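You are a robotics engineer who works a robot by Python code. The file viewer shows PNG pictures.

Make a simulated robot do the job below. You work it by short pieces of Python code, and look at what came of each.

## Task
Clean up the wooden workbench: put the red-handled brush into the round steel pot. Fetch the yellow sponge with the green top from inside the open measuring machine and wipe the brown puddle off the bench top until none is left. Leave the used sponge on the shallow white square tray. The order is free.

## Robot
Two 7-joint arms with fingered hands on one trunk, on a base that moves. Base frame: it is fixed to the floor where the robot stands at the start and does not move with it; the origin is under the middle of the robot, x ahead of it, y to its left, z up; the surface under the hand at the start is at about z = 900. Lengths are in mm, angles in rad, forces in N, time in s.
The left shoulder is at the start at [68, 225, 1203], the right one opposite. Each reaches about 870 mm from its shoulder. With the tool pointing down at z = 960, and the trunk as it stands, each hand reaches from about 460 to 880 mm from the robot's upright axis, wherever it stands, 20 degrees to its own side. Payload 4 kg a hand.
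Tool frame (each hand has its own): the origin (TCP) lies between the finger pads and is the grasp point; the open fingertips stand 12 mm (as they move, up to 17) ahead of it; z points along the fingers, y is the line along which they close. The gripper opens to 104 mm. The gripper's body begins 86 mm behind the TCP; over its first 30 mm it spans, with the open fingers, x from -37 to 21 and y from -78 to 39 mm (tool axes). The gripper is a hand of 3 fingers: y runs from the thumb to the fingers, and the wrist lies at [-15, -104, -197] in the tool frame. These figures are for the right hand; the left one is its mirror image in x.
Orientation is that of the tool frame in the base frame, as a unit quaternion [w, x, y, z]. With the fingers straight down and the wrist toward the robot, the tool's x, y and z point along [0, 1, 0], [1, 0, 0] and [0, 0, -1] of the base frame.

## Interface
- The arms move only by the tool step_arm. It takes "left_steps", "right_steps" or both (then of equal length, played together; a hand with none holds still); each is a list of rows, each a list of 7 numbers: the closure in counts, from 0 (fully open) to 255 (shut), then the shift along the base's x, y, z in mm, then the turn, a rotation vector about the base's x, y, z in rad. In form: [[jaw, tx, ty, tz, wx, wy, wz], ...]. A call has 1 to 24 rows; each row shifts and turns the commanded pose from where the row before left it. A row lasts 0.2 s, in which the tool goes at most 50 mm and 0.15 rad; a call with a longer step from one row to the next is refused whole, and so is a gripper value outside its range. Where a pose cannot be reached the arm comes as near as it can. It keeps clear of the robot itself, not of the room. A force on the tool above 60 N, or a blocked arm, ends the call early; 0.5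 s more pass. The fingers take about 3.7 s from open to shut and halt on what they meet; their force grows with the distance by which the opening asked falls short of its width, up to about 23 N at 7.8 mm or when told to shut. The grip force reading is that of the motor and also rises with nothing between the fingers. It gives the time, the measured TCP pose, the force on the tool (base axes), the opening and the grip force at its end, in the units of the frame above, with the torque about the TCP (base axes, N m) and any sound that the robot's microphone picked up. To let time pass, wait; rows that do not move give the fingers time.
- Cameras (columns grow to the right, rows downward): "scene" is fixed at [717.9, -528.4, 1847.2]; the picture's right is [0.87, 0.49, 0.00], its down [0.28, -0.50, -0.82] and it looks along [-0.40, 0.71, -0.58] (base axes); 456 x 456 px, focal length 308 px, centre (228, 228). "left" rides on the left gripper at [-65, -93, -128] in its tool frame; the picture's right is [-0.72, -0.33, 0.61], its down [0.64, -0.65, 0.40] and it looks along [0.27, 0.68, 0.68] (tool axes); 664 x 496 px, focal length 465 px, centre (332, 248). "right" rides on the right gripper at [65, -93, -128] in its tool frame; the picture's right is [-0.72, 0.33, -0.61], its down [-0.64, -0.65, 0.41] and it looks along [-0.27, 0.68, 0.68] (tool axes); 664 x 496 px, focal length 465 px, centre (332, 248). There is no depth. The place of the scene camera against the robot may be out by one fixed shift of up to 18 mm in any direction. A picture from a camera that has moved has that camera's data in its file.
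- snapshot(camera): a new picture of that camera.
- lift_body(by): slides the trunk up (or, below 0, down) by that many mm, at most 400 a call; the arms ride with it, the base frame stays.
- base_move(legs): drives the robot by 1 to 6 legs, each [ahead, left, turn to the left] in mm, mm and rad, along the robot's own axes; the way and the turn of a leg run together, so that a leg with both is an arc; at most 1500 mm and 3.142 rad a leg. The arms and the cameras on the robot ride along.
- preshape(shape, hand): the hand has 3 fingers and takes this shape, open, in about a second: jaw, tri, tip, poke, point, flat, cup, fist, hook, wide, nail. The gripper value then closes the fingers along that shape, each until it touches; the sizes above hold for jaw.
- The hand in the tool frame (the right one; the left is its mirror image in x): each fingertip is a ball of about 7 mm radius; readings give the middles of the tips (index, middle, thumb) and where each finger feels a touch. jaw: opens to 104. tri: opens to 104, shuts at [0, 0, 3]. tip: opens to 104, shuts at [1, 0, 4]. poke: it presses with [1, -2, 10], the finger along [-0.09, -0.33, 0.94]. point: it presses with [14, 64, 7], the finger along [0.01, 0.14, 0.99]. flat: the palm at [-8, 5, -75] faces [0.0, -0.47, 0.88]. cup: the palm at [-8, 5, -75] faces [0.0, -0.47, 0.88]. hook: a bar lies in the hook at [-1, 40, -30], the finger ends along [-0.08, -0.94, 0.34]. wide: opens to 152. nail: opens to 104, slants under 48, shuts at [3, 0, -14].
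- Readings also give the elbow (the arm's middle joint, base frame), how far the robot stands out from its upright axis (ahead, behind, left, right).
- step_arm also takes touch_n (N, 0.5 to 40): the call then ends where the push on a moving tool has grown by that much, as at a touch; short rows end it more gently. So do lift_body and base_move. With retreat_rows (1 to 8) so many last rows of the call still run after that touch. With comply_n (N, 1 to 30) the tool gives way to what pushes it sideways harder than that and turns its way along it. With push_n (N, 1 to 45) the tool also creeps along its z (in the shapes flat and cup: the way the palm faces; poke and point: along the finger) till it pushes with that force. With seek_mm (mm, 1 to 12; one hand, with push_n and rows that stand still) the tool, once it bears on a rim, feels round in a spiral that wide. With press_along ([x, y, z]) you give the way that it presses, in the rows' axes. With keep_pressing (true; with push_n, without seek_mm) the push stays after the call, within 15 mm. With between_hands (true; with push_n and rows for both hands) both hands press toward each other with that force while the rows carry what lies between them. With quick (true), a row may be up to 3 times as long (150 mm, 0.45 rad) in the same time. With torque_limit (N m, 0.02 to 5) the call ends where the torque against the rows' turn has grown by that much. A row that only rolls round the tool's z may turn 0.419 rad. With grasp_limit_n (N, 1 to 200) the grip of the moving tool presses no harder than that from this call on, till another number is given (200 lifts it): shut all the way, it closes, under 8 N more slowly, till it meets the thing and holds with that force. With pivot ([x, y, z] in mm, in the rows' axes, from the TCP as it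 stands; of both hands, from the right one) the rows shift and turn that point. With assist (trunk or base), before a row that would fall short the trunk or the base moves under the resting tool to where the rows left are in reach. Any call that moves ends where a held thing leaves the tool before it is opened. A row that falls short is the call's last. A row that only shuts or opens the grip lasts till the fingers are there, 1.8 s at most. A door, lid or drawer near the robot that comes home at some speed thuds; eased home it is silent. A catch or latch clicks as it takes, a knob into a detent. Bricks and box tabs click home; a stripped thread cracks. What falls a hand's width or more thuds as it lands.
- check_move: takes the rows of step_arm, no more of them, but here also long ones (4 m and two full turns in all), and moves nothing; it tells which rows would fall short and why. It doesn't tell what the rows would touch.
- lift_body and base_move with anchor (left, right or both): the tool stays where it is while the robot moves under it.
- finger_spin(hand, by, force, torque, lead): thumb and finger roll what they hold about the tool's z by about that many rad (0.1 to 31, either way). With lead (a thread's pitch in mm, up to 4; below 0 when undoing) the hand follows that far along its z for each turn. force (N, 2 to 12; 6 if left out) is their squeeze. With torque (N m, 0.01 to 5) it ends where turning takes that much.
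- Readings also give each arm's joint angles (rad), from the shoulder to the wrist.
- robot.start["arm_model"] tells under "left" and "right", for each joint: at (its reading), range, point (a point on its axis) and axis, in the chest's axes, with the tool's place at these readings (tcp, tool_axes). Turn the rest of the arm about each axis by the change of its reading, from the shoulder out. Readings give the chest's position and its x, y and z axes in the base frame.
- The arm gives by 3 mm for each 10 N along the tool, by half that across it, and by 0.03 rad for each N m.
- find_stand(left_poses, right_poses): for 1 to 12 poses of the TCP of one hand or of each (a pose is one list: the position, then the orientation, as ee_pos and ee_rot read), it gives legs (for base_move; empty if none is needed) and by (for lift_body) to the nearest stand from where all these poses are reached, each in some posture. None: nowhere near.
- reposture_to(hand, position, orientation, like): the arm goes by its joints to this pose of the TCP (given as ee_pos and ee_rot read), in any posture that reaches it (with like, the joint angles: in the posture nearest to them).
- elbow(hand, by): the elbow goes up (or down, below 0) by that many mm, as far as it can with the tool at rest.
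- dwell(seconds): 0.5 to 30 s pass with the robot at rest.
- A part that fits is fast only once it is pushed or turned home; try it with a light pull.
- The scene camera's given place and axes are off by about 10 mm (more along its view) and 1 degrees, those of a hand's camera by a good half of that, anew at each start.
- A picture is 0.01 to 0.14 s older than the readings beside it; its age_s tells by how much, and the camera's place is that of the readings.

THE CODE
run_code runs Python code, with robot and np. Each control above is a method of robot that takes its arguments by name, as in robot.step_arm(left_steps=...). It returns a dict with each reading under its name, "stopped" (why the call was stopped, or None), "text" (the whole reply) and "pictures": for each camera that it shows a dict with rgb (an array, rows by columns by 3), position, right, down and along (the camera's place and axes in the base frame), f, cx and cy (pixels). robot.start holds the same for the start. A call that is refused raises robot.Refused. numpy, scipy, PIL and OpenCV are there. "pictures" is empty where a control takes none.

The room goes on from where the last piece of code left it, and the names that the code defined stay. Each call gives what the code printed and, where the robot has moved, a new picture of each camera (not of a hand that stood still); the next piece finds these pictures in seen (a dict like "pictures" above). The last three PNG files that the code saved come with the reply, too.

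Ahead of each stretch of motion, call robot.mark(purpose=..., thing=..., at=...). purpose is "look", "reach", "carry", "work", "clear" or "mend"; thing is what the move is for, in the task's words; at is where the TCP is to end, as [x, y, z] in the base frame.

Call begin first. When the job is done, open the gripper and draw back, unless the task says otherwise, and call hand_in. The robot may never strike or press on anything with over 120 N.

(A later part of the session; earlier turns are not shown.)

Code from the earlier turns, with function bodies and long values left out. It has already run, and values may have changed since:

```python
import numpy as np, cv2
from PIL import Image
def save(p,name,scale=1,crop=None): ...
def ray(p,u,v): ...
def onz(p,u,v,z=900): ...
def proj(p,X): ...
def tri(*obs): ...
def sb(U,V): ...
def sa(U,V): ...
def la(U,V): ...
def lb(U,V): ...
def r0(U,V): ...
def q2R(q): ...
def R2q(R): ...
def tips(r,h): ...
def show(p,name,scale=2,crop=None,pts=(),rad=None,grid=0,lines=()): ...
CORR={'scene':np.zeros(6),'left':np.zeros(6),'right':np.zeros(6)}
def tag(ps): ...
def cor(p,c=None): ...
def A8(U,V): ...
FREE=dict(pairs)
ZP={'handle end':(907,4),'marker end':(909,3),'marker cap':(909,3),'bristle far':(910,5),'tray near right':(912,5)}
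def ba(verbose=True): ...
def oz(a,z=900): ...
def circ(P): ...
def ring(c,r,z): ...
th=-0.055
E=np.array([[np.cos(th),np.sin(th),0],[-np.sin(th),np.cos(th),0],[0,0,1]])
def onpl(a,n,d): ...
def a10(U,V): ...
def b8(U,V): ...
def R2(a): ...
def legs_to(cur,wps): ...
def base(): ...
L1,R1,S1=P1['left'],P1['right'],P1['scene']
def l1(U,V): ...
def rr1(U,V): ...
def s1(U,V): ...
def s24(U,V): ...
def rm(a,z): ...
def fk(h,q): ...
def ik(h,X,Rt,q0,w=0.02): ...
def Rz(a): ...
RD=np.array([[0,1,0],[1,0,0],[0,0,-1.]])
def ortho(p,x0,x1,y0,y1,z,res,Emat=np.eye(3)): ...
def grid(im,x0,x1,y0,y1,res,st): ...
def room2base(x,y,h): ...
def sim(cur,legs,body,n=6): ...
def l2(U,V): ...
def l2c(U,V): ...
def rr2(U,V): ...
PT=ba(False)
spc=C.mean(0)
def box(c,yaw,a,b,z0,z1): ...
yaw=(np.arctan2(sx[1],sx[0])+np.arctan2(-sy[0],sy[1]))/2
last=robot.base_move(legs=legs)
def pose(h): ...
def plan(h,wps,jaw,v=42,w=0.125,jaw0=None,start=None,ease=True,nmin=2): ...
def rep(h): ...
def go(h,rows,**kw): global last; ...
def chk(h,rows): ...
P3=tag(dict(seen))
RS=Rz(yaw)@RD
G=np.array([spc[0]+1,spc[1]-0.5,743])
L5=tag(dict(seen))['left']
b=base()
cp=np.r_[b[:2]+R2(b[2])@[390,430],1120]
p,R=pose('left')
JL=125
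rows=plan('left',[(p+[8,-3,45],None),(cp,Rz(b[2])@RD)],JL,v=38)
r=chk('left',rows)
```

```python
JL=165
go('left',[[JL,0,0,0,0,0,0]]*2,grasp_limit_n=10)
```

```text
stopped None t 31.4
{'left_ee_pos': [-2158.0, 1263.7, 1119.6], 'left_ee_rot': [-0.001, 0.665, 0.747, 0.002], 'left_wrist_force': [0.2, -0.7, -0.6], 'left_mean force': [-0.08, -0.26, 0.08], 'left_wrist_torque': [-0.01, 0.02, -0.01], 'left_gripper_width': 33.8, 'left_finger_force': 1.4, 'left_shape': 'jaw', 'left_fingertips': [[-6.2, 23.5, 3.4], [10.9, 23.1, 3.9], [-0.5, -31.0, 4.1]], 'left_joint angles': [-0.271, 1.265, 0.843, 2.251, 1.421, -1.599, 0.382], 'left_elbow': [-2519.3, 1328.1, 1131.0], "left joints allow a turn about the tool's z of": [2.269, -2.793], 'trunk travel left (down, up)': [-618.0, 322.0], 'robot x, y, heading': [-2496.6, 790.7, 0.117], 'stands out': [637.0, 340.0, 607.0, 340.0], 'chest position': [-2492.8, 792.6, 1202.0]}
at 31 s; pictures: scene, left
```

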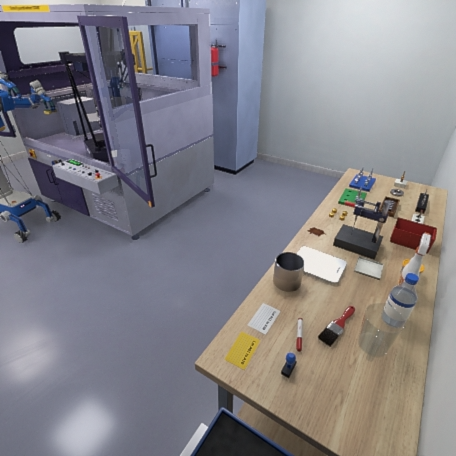

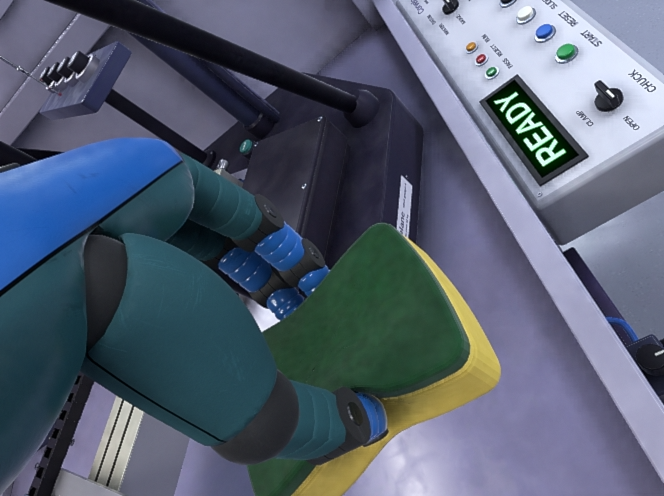

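```python
last=robot.dwell(seconds=0.5);rep('left')
P6=tag(dict(seen))
X=tri((cor(P3['right']),426,103),(cor(S1),1047/7,80+867/7));print('door tip',X,E@X[0])
legs=legs_to(base(),[room2base(-2300,280,0.0),room2base(-1150,-30,0.0),room2base(-330,-30,0.0),room2base(-60,60,0),(-10,560,th)])
print(np.array(legs))
sim(base(),legs,[(637,26),(440,480),(-30,600),(110,600),(-200,330)],3)
```

```text
stopped None t 31.9
{'left_ee_pos': [-2158.0, 1263.7, 1119.6], 'left_ee_rot': [-0.001, 0.665, 0.747, 0.002], 'left_wrist_force': [-0.6, -0.6, -0.1], 'left_mean force': [-0.03, 0.15, 0.12], 'left_wrist_torque': [-0.02, -0.04, -0.02], 'left_gripper_width': 36.4, 'left_finger_force': 0.3, 'left_shape': 'jaw', 'left_fingertips': [[-6.0, 23.4, 5.6], [10.9, 23.1, 3.9], [0.5, -33.4, 2.8]], 'left_joint angles': [-0.271, 1.265, 0.843, 2.251, 1.421, -1.599, 0.382], 'left_elbow': [-2519.3, 1328.1, 1131.0], 'trunk travel left (down, up)': [-618.0, 322.0], 'robot x, y, heading': [-2496.6, 790.7, 0.117], 'stands out': [637.0, 340.0, 607.0, 340.0], 'chest position': [-2492.9, 792.6, 1202.0]}
door tip (array([-605.061,  776.219,  808.043]), [array([ 0. , -0.3]), array([-0.1,  0.1])]) [-646.816  741.783  808.043]
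[[ 203.694 -391.663   -0.172]
 [1150.    -310.       0.   ]
 [ 820.       0.       0.   ]
 [ 270.      90.       0.   ]
 [  19.231  498.603    0.   ]]
[-2450.   533.] 0.11 [[-1821.0, 631.0], [-2068.0, 1060.0], [-2549.0, 1125.0], [-2410.0, 1141.0], [-2687.0, 838.0]]
[-2372.   409.] 0.06 [[-1737.0, 471.0], [-1960.0, 913.0], [-2436.0, 1006.0], [-2296.0, 1014.0], [-2590.0, 727.0]]
[-2300.   280.] -0.0 [[-1663.0, 306.0], [-1860.0, 760.0], [-2330.0, 880.0], [-2190.0, 880.0], [-2500.0, 610.0]]
[-1917.   177.] -0.0 [[-1280.0, 203.0], [-1477.0, 657.0], [-1947.0, 777.0], [-1807.0, 777.0], [-2117.0, 507.0]]
[-1533.    73.] -0.0 [[-896.0, 99.0], [-1093.0, 553.0], [-1563.0, 673.0], [-1423.0, 673.0], [-1733.0, 403.0]]
[-1150.   -30.] -0.0 [[-513.0, -4.0], [-710.0, 450.0], [-1180.0, 570.0], [-1040.0, 570.0], [-1350.0, 300.0]]
[-877.  -30.] -0.0 [[-240.0, -4.0], [-437.0, 450.0], [-907.0, 570.0], [-767.0, 570.0], [-1077.0, 300.0]]
[-603.  -30.] -0.0 [[34.0, -4.0], [-163.0, 450.0], [-633.0, 570.0], [-493.0, 570.0], [-803.0, 300.0]]
[-330.  -30.] -0.0 [[307.0, -4.0], [110.0, 450.0], [-360.0, 570.0], [-220.0, 570.0], [-530.0, 300.0]]
[-240.   -0.] -0.0 [[397.0, 26.0], [200.0, 480.0], [-270.0, 600.0], [-130.0, 600.0], [-440.0, 330.0]]
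[-150.   30.] -0.0 [[487.0, 56.0], [290.0, 510.0], [-180.0, 630.0], [-40.0, 630.0], [-350.0, 360.0]]
[-60.  60.] -0.0 [[577.0, 86.0], [380.0, 540.0], [-90.0, 660.0], [50.0, 660.0], [-260.0, 390.0]]
[-54. 226.] -0.0 [[583.0, 252.0], [386.0, 706.0], [-84.0, 826.0], [56.0, 826.0], [-254.0, 556.0]]
[-47. 392.] -0.0 [[590.0, 418.0], [393.0, 872.0], [-77.0, 992.0], [63.0, 992.0], [-247.0, 722.0]]
[-41. 559.] -0.0 [[596.0, 585.0], [399.0, 1039.0], [-71.0, 1159.0], [69.0, 1159.0], [-241.0, 889.0]]
at 32 s; pictures: scene
```

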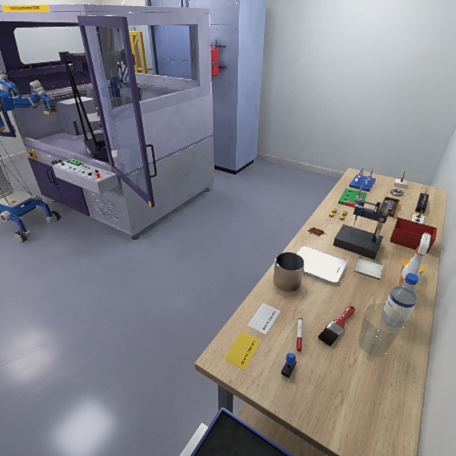

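```python
JL=200
go('left',[[JL,0,0,0,0,0,0]]*4,grasp_limit_n=8)
print(last['text'][:900])
```

```text
stopped None t 33.4
{'left_ee_pos': [-2158.0, 1263.7, 1119.6], 'left_ee_rot': [-0.001, 0.665, 0.747, 0.002], 'left_wrist_force': [0.3, 0.4, -0.4], 'left_mean force': [-0.15, 0.15, -0.11], 'left_wrist_torque': [0.0, 0.01, 0.0], 'left_gripper_width': 31.4, 'left_finger_force': 7.7, 'left_shape': 'jaw', 'left_fingertips': [[-5.8, 18.6, 3.0], [10.7, 21.1, 3.6], [0.6, -26.1, 2.4]], 'left_joint angles': [-0.271, 1.267, 0.843, 2.251, 1.421, -1.599, 0.382], 'left_elbow': [-2519.3, 1328.1, 1131.0], "left joints allow a turn about the tool's z of": [2.269, -2.793], 'trunk travel left (down, up)': [-618.0, 322.0], 'robot x, y, heading': [-2496.6, 790.7, 0.117], 'stands out': [637.0, 340.0, 607.0, 340.0], 'chest position': [-2492.9, 792.6, 1202.0]}
time_s: 33.4
left_ee_pos: [-2158.0, 1263.7, 1119.6]
left_ee_rot: [-0.001, 0.665, 0.747, 0.002]
left_wrist_force: [0.3, 0.4, -0.4]
left_mean force: [-0.15, 0.15, -0.11]
left_wrist_torque: [0.0, 0.01, 0.0]
left_gripper_width: 31.4
left_finger_force: 7.7
left_shape: jaw
left_fingertips: [[-5.8, 18.6, 3.0], [10.7, 21.1, 3.6], [0.6, -26.1, 2.4]]
left_joint angles: [-0.271, 1.267, 0.843, 2.251, 1.421, -1.599, 0.382]
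left_elbow: [-2519.3, 1328.1, 1131.0]
right_ee_pos: [-1941.7, 880.8, 1313.1]
right_ee_rot: [0.0, 0.664, 0.748, -0.001]
right_wrist_force: [0.3, 0.8, 0.0]
right_mean force: [-0.13, 0.1, 0.07]
right_wrist_torque: [0.0, 0.0, 0.02]
right_gripper_width: 103.8
right_finger_force: 0.1
right_shape: jaw
right_fingertips: [[5.6, 58.5, 2.9], [-10.9, 58.5, 3.6], [0.0, -58.8, 1.5]]
right_joint angles: [1.944, 0.686, -1.023, 1.482, -1.766, 1.763, -1.965]
right_elbow: [-2097.2, 565.2, 1379.1]
lef
at 33 s; pictures: scene, left
```

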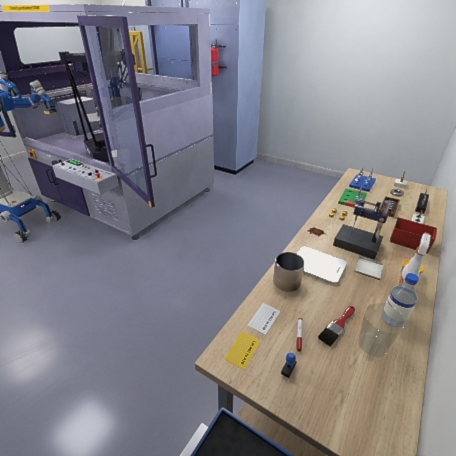

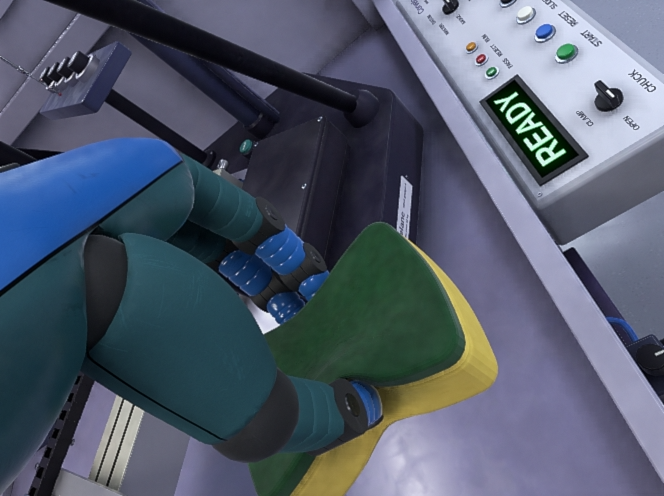

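```python
legs=legs_to(base(),[room2base(-2300,280,0.0),room2base(-1150,-20,0.0),room2base(-380,-20,0.0)])
last=robot.base_move(legs=legs);rep('left')
if last['stopped'] is None:
    last=robot.base_move(legs=legs_to(base(),[(-10,560,th)]));rep('left')
```

```text
stopped None t 45.5
{'left_ee_pos': [5.1, 423.7, 1120.3], 'left_ee_rot': [0.001, 0.72, 0.694, 0.003], 'left_wrist_force': [0.0, 0.1, 0.1], 'left_wrist_torque': [0.03, 0.02, -0.03], 'left_gripper_width': 31.0, 'left_finger_force': 8.0, 'left_shape': 'jaw', 'left_fingertips': [[-5.8, 18.6, 3.0], [11.2, 20.1, 4.0], [0.6, -26.1, 2.4]], 'left_joint angles': [-0.271, 1.265, 0.845, 2.253, 1.421, -1.6, 0.382], 'left_elbow': [-336.0, 540.6, 1131.7], 'trunk travel left (down, up)': [-618.0, 322.0], 'robot x, y, heading': [-403.4, 8.9, -0.034], 'stands out': [635.0, 330.0, 607.0, 340.0], 'chest position': [-398.0, 7.8, 1201.7]}
stopped None t 49.4
{'left_ee_pos': [397.0, 970.6, 1120.8], 'left_ee_rot': [0.0, 0.72, 0.694, 0.003], 'left_wrist_force': [0.5, -0.7, -0.5], 'left_wrist_torque': [-0.04, -0.01, -0.02], 'left_gripper_width': 31.0, 'left_finger_force': 8.2, 'left_shape': 'jaw', 'left_fingertips': [[-5.8, 18.6, 3.0], [11.2, 20.1, 4.0], [0.6, -26.1, 2.4]], 'left_joint angles': [-0.269, 1.271, 0.843, 2.255, 1.422, -1.6, 0.387], 'left_elbow': [52.7, 1090.7, 1130.1], 'trunk travel left (down, up)': [-618.0, 322.0], 'robot x, y, heading': [-5.9, 553.0, -0.036], 'stands out': [636.0, 340.0, 607.0, 343.0], 'chest position': [-4.8, 556.9, 1202.1]}
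at 49 s; pictures: scene, right, left
```

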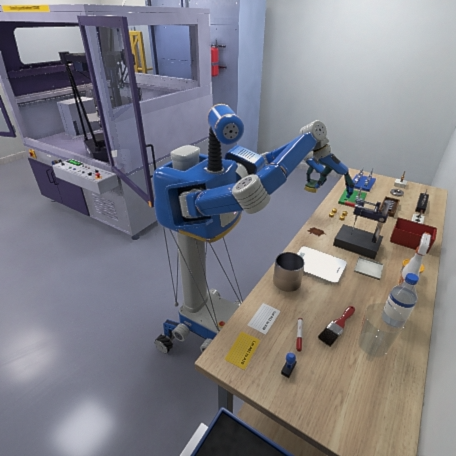

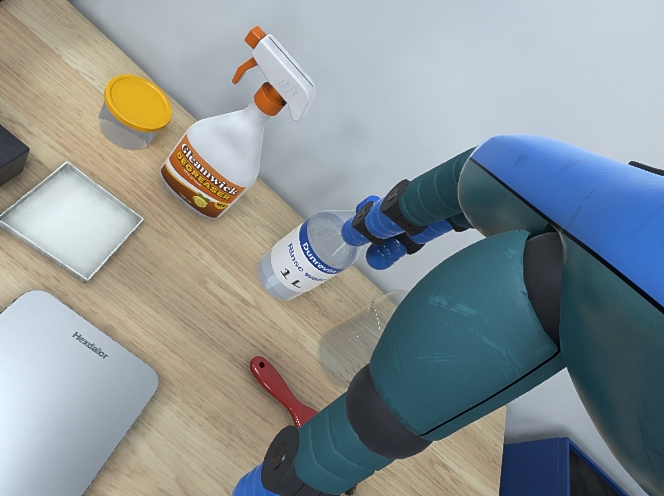

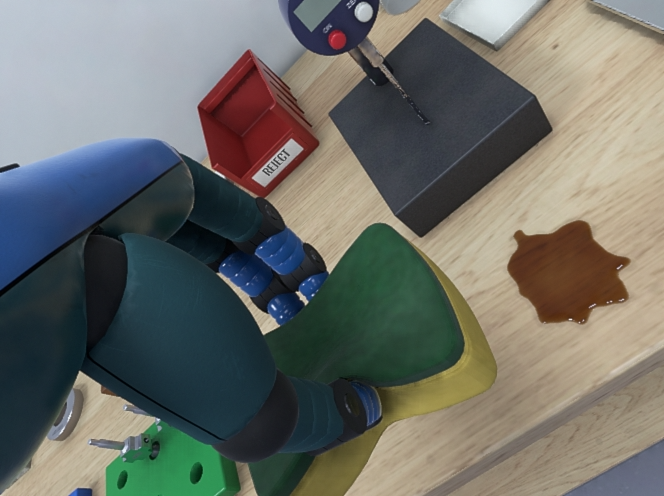

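```python
P7=tag(dict(seen));r7=last;L7,R7,S7=P7['left'],P7['right'],P7['scene']
bx=(340,900,600,1150)
Image.fromarray(np.hstack([grid(ortho(p,*bx,900,0.8),*bx,0.8,50) for p in (L7,S7)])).save('a.png')
save(R7,'b.png',4,(0,130,340,440))
save(L7,'c.png',4,(320,0,664,340))
```

```text
at 49 s; pictures: a.png, b.png, c.png
```

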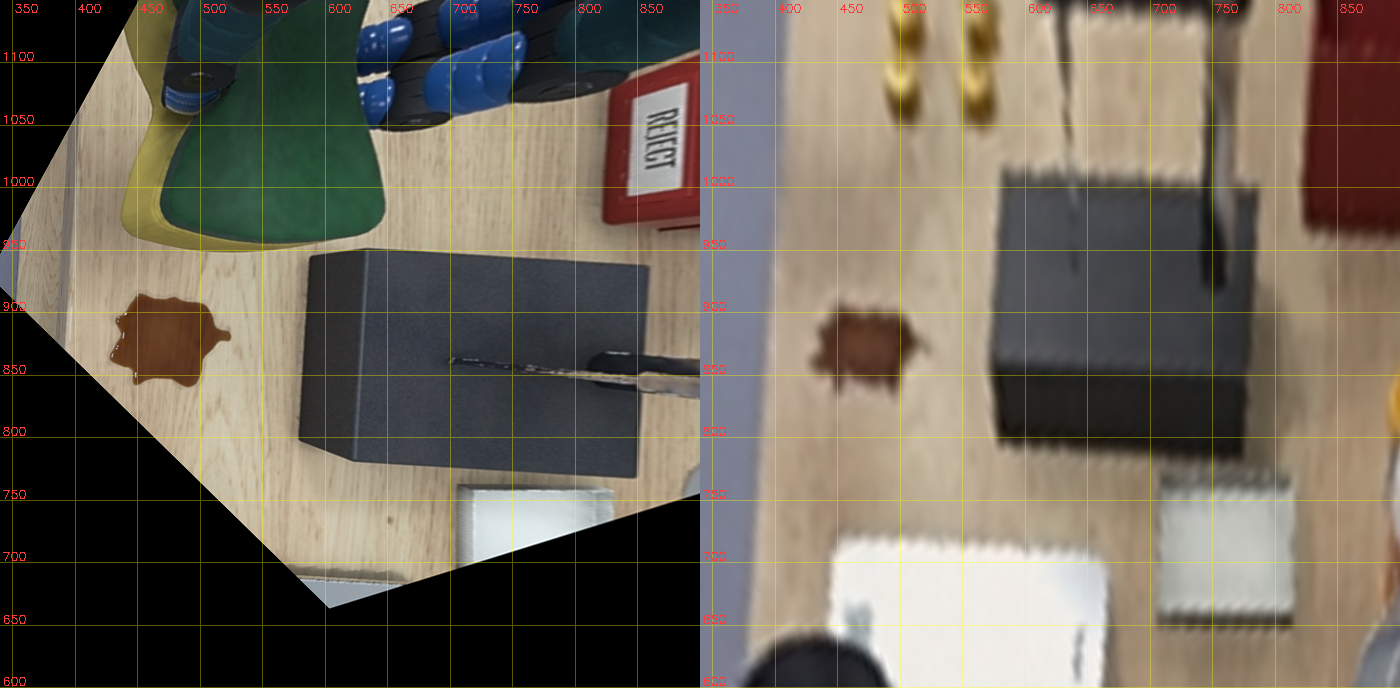

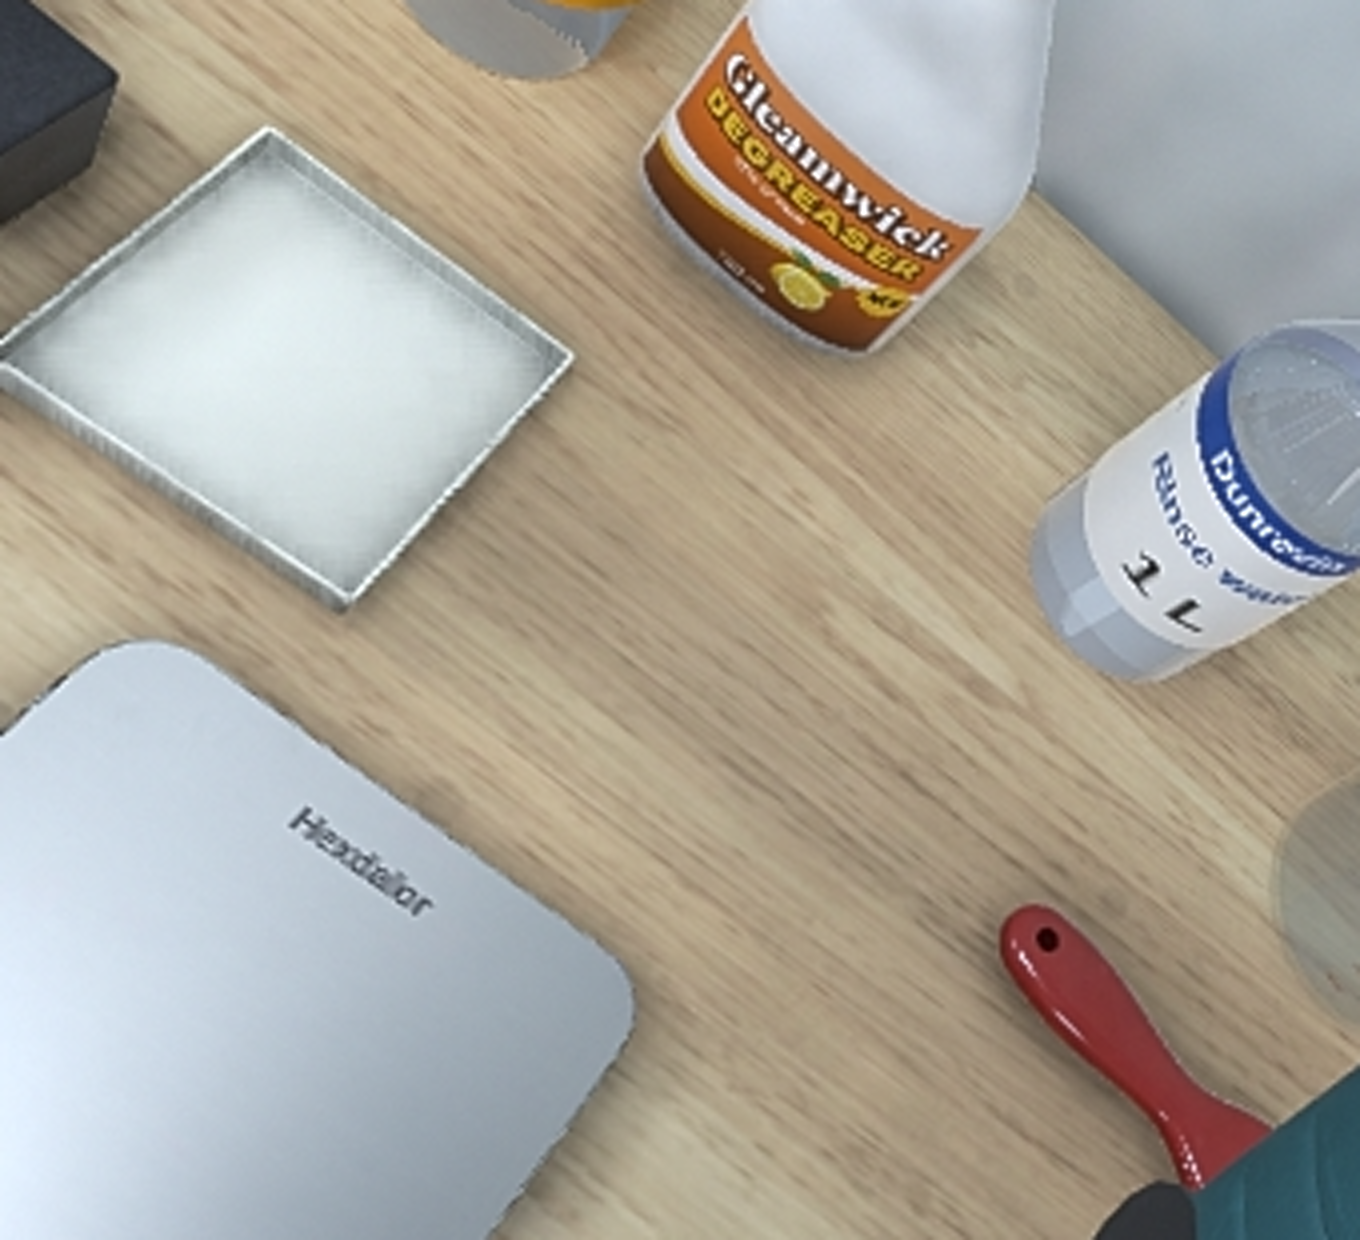

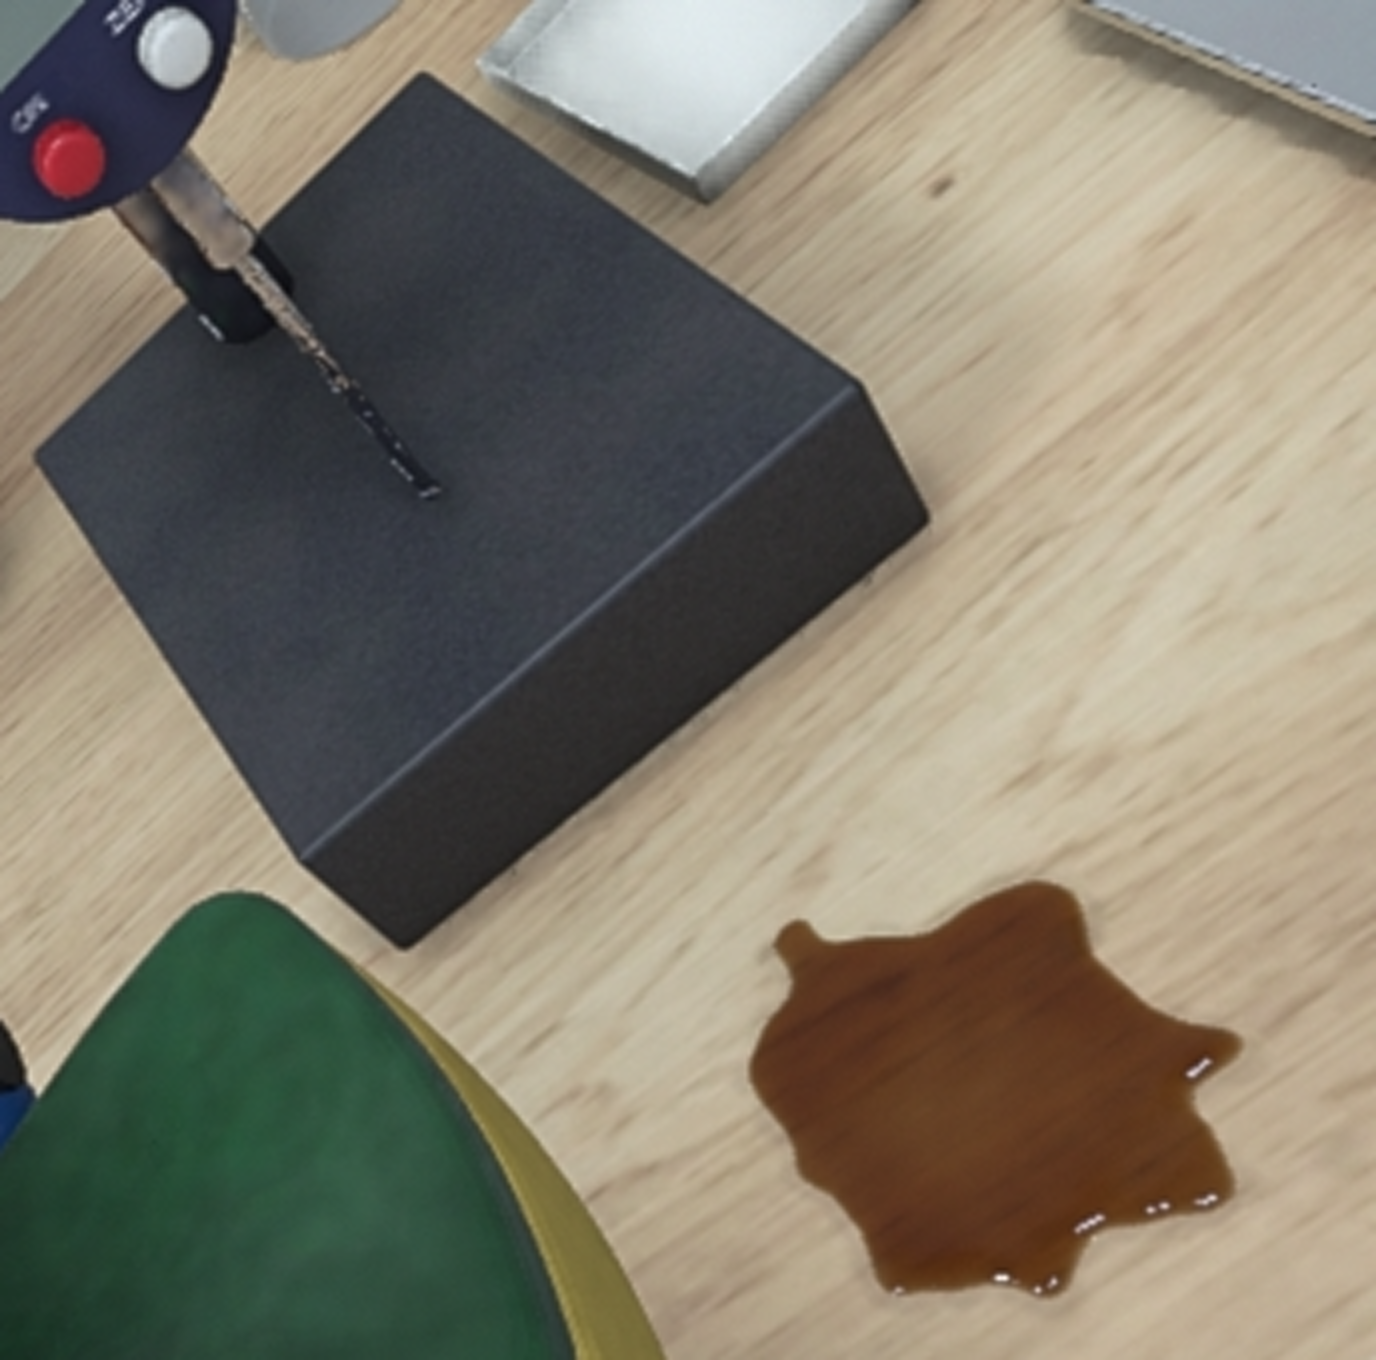

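```python
def l7(U,V): return (L7,320+U/4,V/4)
def rr7(U,V): return (R7,U/4,130+V/4)
for k in ['tray near right','tray far right','tray near left','scale corner']: FREE.pop(k,None);ZP.pop(k,None)
FREE.update({
'knot':(l7(941,184),lb(508,441)),
'tray FL':(l7(479,65),rr7(268,130),sb(966,519)),
'tray NL':(l7(696,178),lb(421,386),sb(848,484)),
'tray FR':(rr7(571,356),lb(508,127),sb(950,590)),
'tray NR':(rr7(346,598),lb(578,258),sb(823,548)),
'hole':(rr7(1047,938),la(361,437)),
'granite NRb':(l7(930,518),sb(718,425)),
'granite NRt':(l7(858,384),sb(722,395)),
'granite FRt':(l7(422,72),rr7(119,77),lb(312,303),sb(932,460)),
'granite NLt':(l7(303,858),sb(768,323)),
'puddle tip':(l7(787,928),sb(680,371)),
})
ZP['knot']=(900,3);ZP['granite NRb']=(900,3)
PT=ba(False);print(CORR)
for n in ['knot','tray FL','tray NL','tray FR','tray NR','hole','granite NRb','granite NRt','granite FRt','granite NLt','puddle tip','handle end','bristle far','bristle near']: print(n,PT[n].round(1),[np.round(proj(cor(p),PT[n])-[u,v],1).tolist() for p,u,v in FREE[n]])
print('puddle',[oz(l7(*a)) for a in [(787,928),(1045,882),(1243,1042),(1232,1195),(1055,1297),(890,1293),(750,1070)]])
print('edge',oz((L7,664,350)),oz((L7,450,472)))
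print('probe',oz(l7(430,492),PT['granite NRt'][2]),oz(sb(808,372),PT['granite NRt'][2]))
for n,a in [('gauge front low',sb(820,268)),('gauge front top',sb(835,195)),('gauge cap',sb(858,135)),('red lever',sb(778,213)),('arm back',sb(985,300)),('col top',sb(965,215))]:
    print(n,onpl(a,[0.055,1,0],866+0.055*640).round())
save(S1,'a.png',12,(325,170,415,265))
```

```text
{'scene': array([-3.767, -5.506,  9.999,  0.01 ,  0.007,  0.   ]), 'left': array([ 2.496, -0.43 , -3.072,  0.011,  0.004,  0.001]), 'right': array([ 0.361, -0.627, -3.533, -0.002,  0.003,  0.004])}
knot [653.4 732.4 899. ] [[0.2, -0.0], [-0.4, -0.0]]
tray FL [815.3 761.2 908.3] [[0.3, 0.1], [-0.0, -0.1], [0.2, -0.1]]
tray NL [709.8 760.7 907.2] [[-0.7, -0.2], [1.2, 0.1], [-0.3, -0.2]]
tray FR [814.4 653.  908.7] [[-0.0, 0.1], [-0.1, 0.0], [0.0, -0.0]]
tray NR [707.4 654.2 906.6] [[0.6, 0.2], [-0.9, 0.8], [-0.2, 0.4]]
hole [740.9 422.2 912.1] [[-0.2, 0.0], [0.0, -0.2]]
granite NRb [579.7 797.5 900.3] [[-0.2, -0.1], [-0.5, 0.3]]
granite NRt [583.  796.5 943.2] [[0.3, 0.1], [1.0, -0.3]]
granite FRt [775.4 785.6 946. ] [[0.6, 0.2], [-0.3, 0.0], [-0.1, -0.4], [0.7, -0.3]]
granite NLt [592.  944.4 943.3] [[0.1, 0.0], [0.2, -0.2]]
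puddle tip [525.4 880.1 897.9] [[0.1, 0.1], [0.3, -0.1]]
handle end [741.6 432.8 906.3] [[0.0, -0.1], [0.0, -0.1]]
bristle far [708.  214.2 910.5] [[-0.2, 0.1], [-0.2, -0.0]]
bristle near [660.6 227.3 911.9] [[-0.9, 0.2], [-0.6, -0.2]]
puddle [array([524.2, 880.3, 900. ]), array([494.9, 841.6, 900. ]), array([447.3, 841.9, 900. ]), array([428. , 862.3, 900. ]), array([432.2, 894.5, 900. ]), array([450.6, 914.8, 900. ]), array([504.3, 905.5, 900. ])]
edge [390.3 871.2 900. ] [ 405.8 1035.1  900. ]
probe [651.9 866.9 943.2] [645.2 872.5 943.2]
gauge front low [ 630.  867. 1064.]
gauge front top [ 626.  867. 1143.]
gauge cap [ 631.  867. 1206.]
red lever [ 581.  869. 1110.]
arm back [ 773.  859. 1079.]
col top [ 735.  861. 1156.]
at 49 s; pictures: a.png
```

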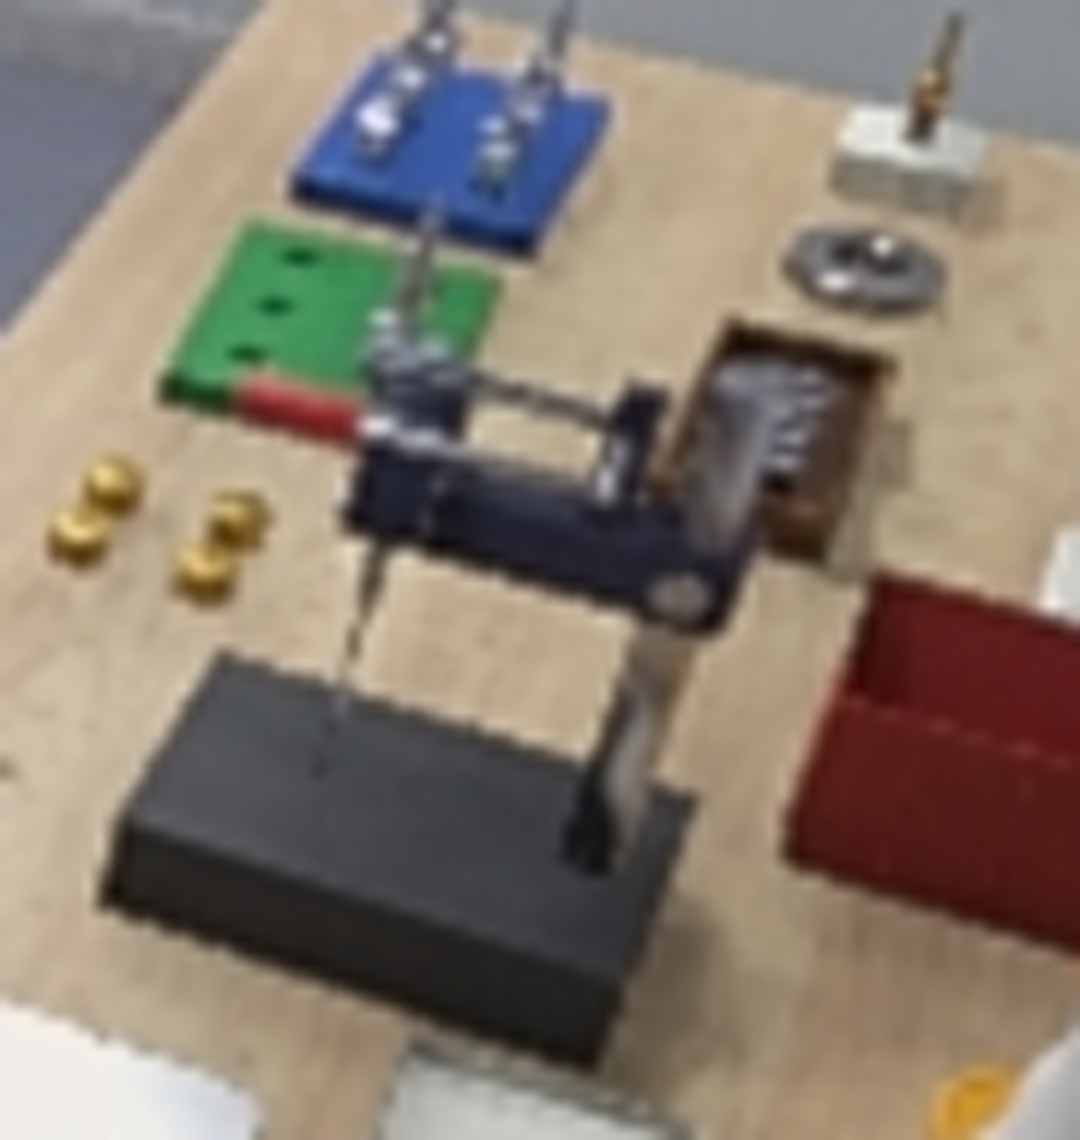

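```python
RW=Rz(-0.03)@RD
robot.mark(purpose='work',thing='brown puddle',at=[428,878,923])
rows=plan('left',[([428,878,940],RW)],JL,v=38)
r=chk('left',rows+[[JL,0,0,-18,0,0,0],[JL,100,0,0,0,0,0]])
if 'every row is in reach' in r:
    go('left',rows)
    if last['stopped'] is None:
        z=pose('left')[0][2]
        go('left',[[JL,0,0,(918-z)/8,0,0,0]]*8,touch_n=3)
```

```text
every row is in reach
left fingertips at the last pose, as now bent (base frame): [[548.0, 873.0, 918.0], [550.0, 890.0, 917.0], [503.0, 881.0, 918.0]]
stopped None t 51.4
{'left_ee_pos': [428.4, 881.9, 938.4], 'left_ee_rot': [-0.002, 0.716, 0.698, 0.001], 'left_wrist_force': [-0.3, -0.3, 0.5], 'left_wrist_torque': [0.01, 0.01, 0.01], 'left_gripper_width': 31.0, 'left_finger_force': 7.6, 'left_shape': 'jaw', 'left_fingertips': [[-5.8, 18.6, 3.0], [11.2, 20.1, 4.0], [0.6, -26.1, 2.4]], 'left_joint angles': [-0.216, 1.14, 0.131, 2.398, 0.822, -1.297, 0.66], 'left_elbow': [62.5, 1072.4, 1074.0], "left joints allow a turn about the tool's z of": [3.84, -0.873], 'trunk travel left (down, up)': [-618.0, 322.0], 'robot x, y, heading': [-6.0, 553.0, -0.036], 'stands out': [637.0, 340.0, 600.0, 340.0], 'chest position': [-2.7, 558.4, 1201.1]}
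stopped stopped in row 8 (left hand): the force on the tool changed by as much as was asked; the commanded pose now lies on the row's line, as far along as the tool got t 53.7
{'left_ee_pos': [430.9, 880.0, 925.4], 'left_ee_rot': [-0.001, 0.716, 0.698, 0.001], 'left_wrist_force': [0.6, -0.8, 1.0], 'left_wrist_torque': [0.0, 0.01, 0.01], 'left_gripper_width': 31.1, 'left_finger_force': 8.3, 'left_shape': 'jaw', 'left_fingertips': [[-5.8, 18.6, 3.0], [11.2, 20.1, 4.0], [0.6, -26.1, 2.4]], 'left_joint angles': [-0.218, 1.122, 0.098, 2.381, 0.785, -1.272, 0.653], 'left_elbow': [59.4, 1067.1, 1065.4], "left joints allow a turn about the tool's z of": [3.84, -0.873], 'trunk travel left (down, up)': [-618.0, 322.0], 'robot x, y, heading': [-6.0, 553.0, -0.036], 'stands out': [637.0, 340.0, 597.0, 341.0], 'chest position': [-2.9, 558.0, 1201.1], 'stopped in row 8 (left hand)': "the force on the tool changed by as much as was asked; the commanded pose now lies on the row's line, as far along as the tool got"}
at 54 s; pictures: scene, left
```

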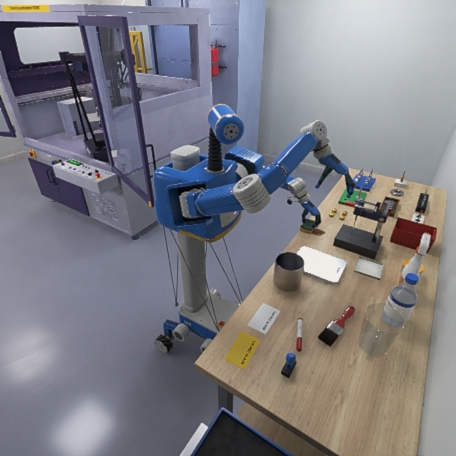

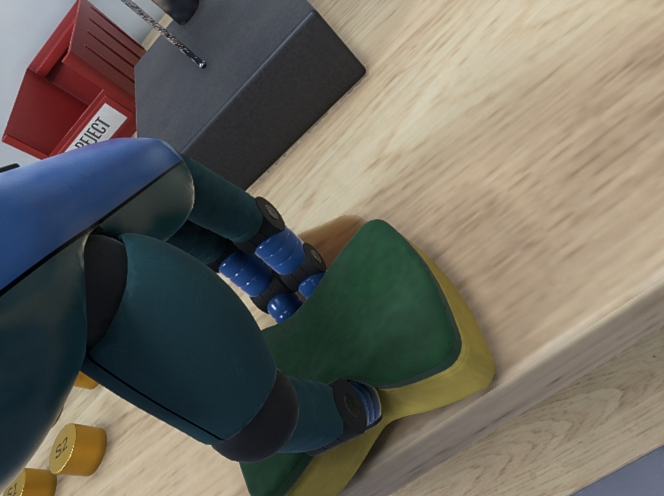

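```python
robot.mark(purpose='work',thing='brown puddle',at=[526,878,923])
prof=np.array([3,6]+[8]*10+[5,2.]);prof*=95/prof.sum()
go('left',[[JL,0,0,0,0,0,0]]*2+[[JL,d,-2/len(prof),0,0,0,0] for d in prof],push_n=5)
sn=robot.snapshot(camera='scene')['pictures']['scene'];save(sn,'a.png',12,(290,195,365,255))
```

```text
stopped None t 57.4
{'left_ee_pos': [523.6, 879.9, 918.8], 'left_ee_rot': [-0.002, 0.716, 0.698, 0.001], 'left_wrist_force': [-2.6, -0.1, 4.6], 'left_wrist_torque': [0.03, 0.05, -0.01], 'left_gripper_width': 31.3, 'left_finger_force': 8.1, 'left_shape': 'jaw', 'left_fingertips': [[-6.3, 18.0, 2.9], [11.2, 19.3, 3.6], [-0.5, -27.1, 2.4]], 'left_joint angles': [0.141, 1.061, -0.133, 2.091, 0.782, -1.29, 0.585], 'left_elbow': [148.4, 1051.0, 1051.9], "left joints allow a turn about the tool's z of": [3.491, -1.047], 'trunk travel left (down, up)': [-618.0, 322.0], 'robot x, y, heading': [-6.0, 553.0, -0.036], 'stands out': [635.0, 340.0, 582.0, 341.0], 'chest position': [-4.8, 556.7, 1202.6]}
at 57 s; pictures: scene, left, a.png
```

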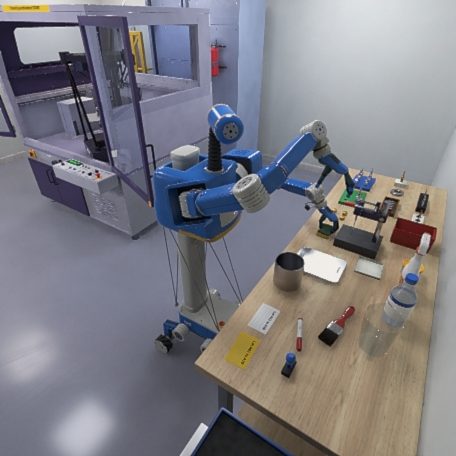

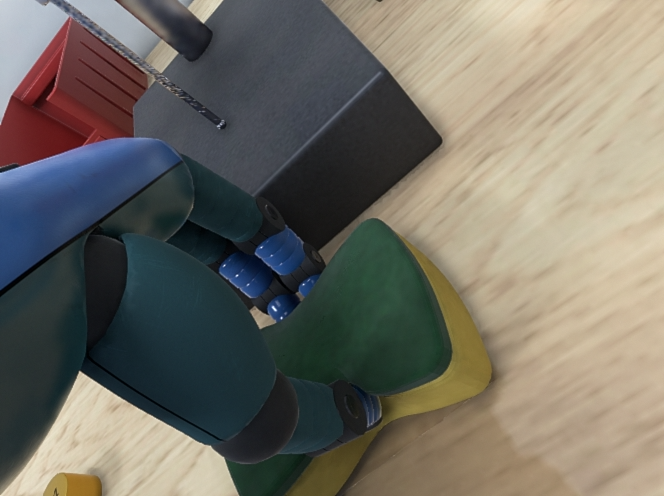

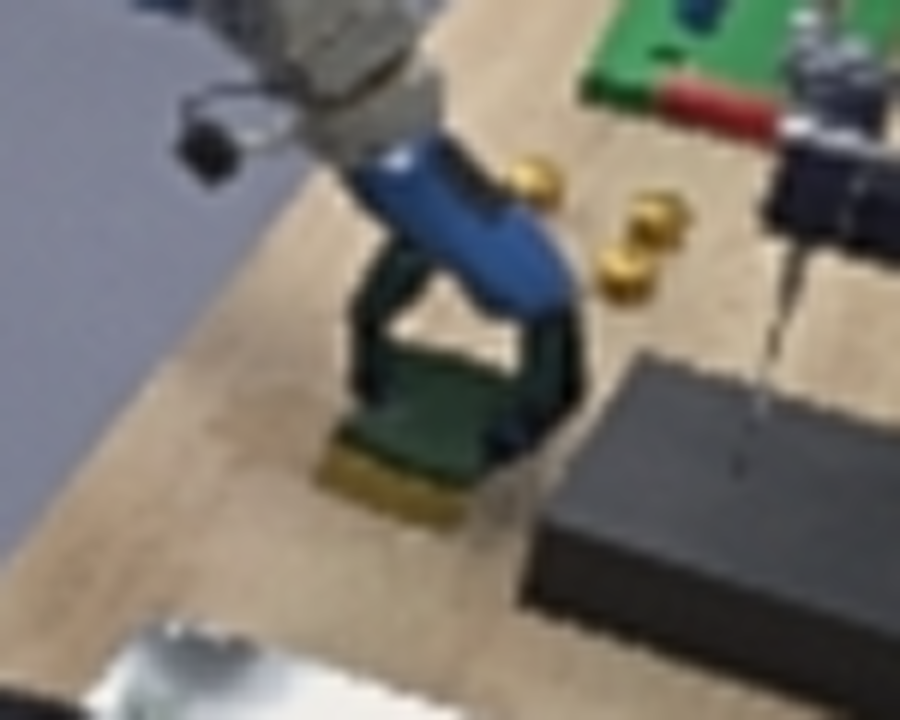

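```python
P8=tag(dict(seen))
robot.mark(purpose='work',thing='brown puddle',at=[420,878,919])
prof=np.array([3,6]+[8]*11+[5,2.]);prof/=prof.sum()
go('left',[[JL,-106*d,-2*d,0,0,0,0] for d in prof],push_n=4.5)
sn=robot.snapshot(camera='scene')['pictures']['scene'];save(sn,'a.png',12,(290,195,365,255))
```

```text
stopped None t 60.8
{'left_ee_pos': [420.1, 876.6, 919.5], 'left_ee_rot': [0.0, 0.717, 0.697, 0.004], 'left_wrist_force': [3.1, 0.3, 5.2], 'left_wrist_torque': [0.0, -0.04, -0.02], 'left_gripper_width': 31.3, 'left_finger_force': 7.9, 'left_shape': 'jaw', 'left_fingertips': [[-5.8, 20.7, 2.6], [11.2, 20.3, 3.2], [0.0, -25.4, 3.6]], 'left_joint angles': [-0.264, 1.112, 0.101, 2.412, 0.754, -1.26, 0.663], 'left_elbow': [49.6, 1067.4, 1064.2], "left joints allow a turn about the tool's z of": [4.014, -0.873], 'trunk travel left (down, up)': [-618.0, 322.0], 'robot x, y, heading': [-6.0, 553.0, -0.036], 'stands out': [637.0, 340.0, 595.0, 341.0], 'chest position': [-3.8, 557.9, 1201.6]}
at 61 s; pictures: scene, left, a.png
```

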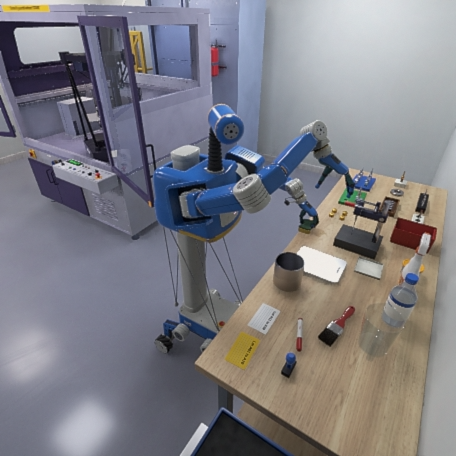

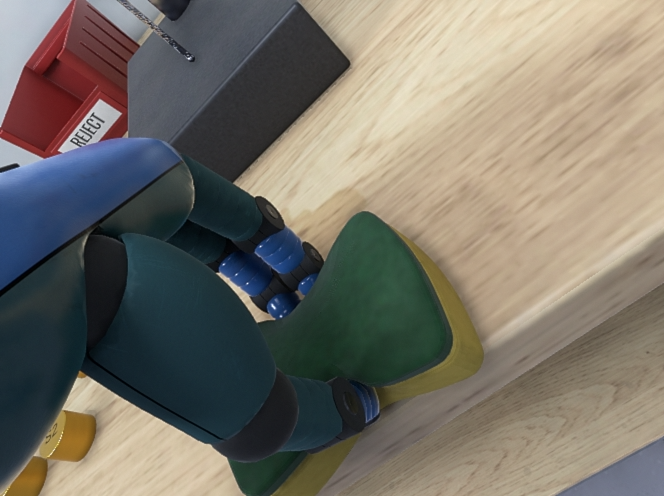

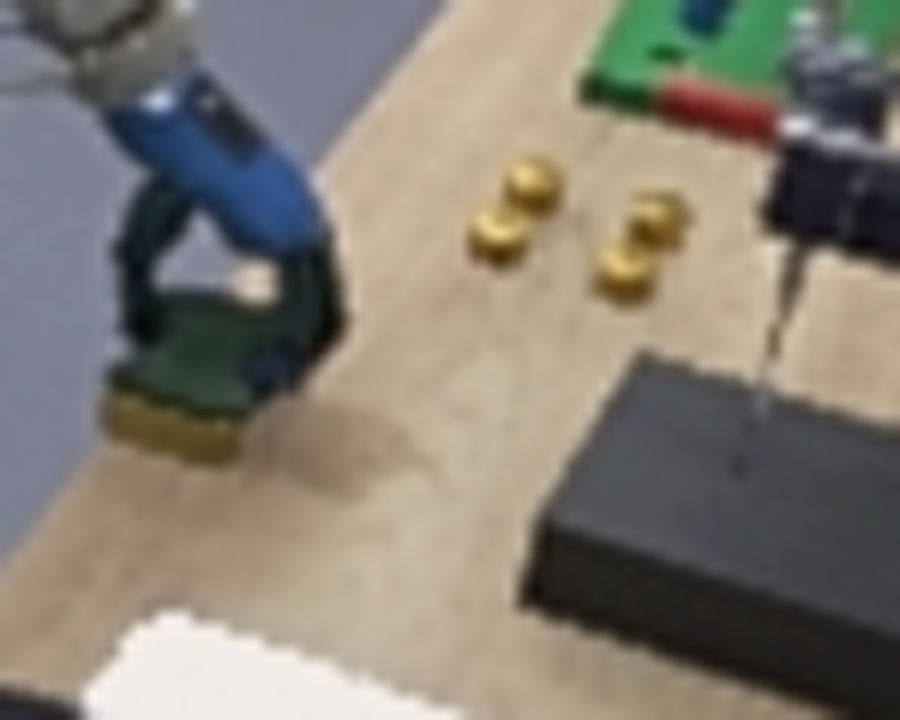

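```python
P9=tag(dict(seen))
bx=(400,560,790,950)
def enh(im,g=2.5):
    m=np.array([185,165,140.]);return np.clip((im.astype(float)-m)*g+m*0.9,0,255).astype(np.uint8)
Image.fromarray(np.vstack([np.hstack([enh(ortho(P[c],*bx,900,0.35)) for P in (P7,P8,P9)]) for c in('left','scene')])).save('a.png')
def samp(p,x,y,r=4): return ortho(p,x-r,x+r,y-r,y+r,900,0.5).reshape(-1,3).mean(0)
for P in (P7,P8,P9):
    print([samp(P['scene'],x,y,7).round() for x,y in [(450,872),(490,868),(490,815),(450,815)]])
    print('   L',[samp(P['left'],x,y,3).round() for x,y in [(490,848),(490,835),(465,853),(465,840)]])
```

```text
[array([81., 49., 34.]), array([88., 55., 41.]), array([185., 167., 142.]), array([174., 154., 130.])]
   L [array([90., 52., 31.]), array([192., 176., 150.]), array([93., 54., 30.]), array([190., 172., 146.])]
[array([151., 130., 108.]), array([86., 75., 43.]), array([164., 146., 124.]), array([168., 150., 130.])]
   L [array([136., 119.,  59.]), array([134., 119.,  98.]), array([153., 131., 103.]), array([175., 155., 132.])]
[array([110.,  97.,  81.]), array([153., 132., 107.]), array([172., 153., 128.]), array([145., 125., 102.])]
   L [array([184., 162., 128.]), array([195., 177., 149.]), array([50., 80., 63.]), array([50., 78., 62.])]
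at 61 s; pictures: a.png
```

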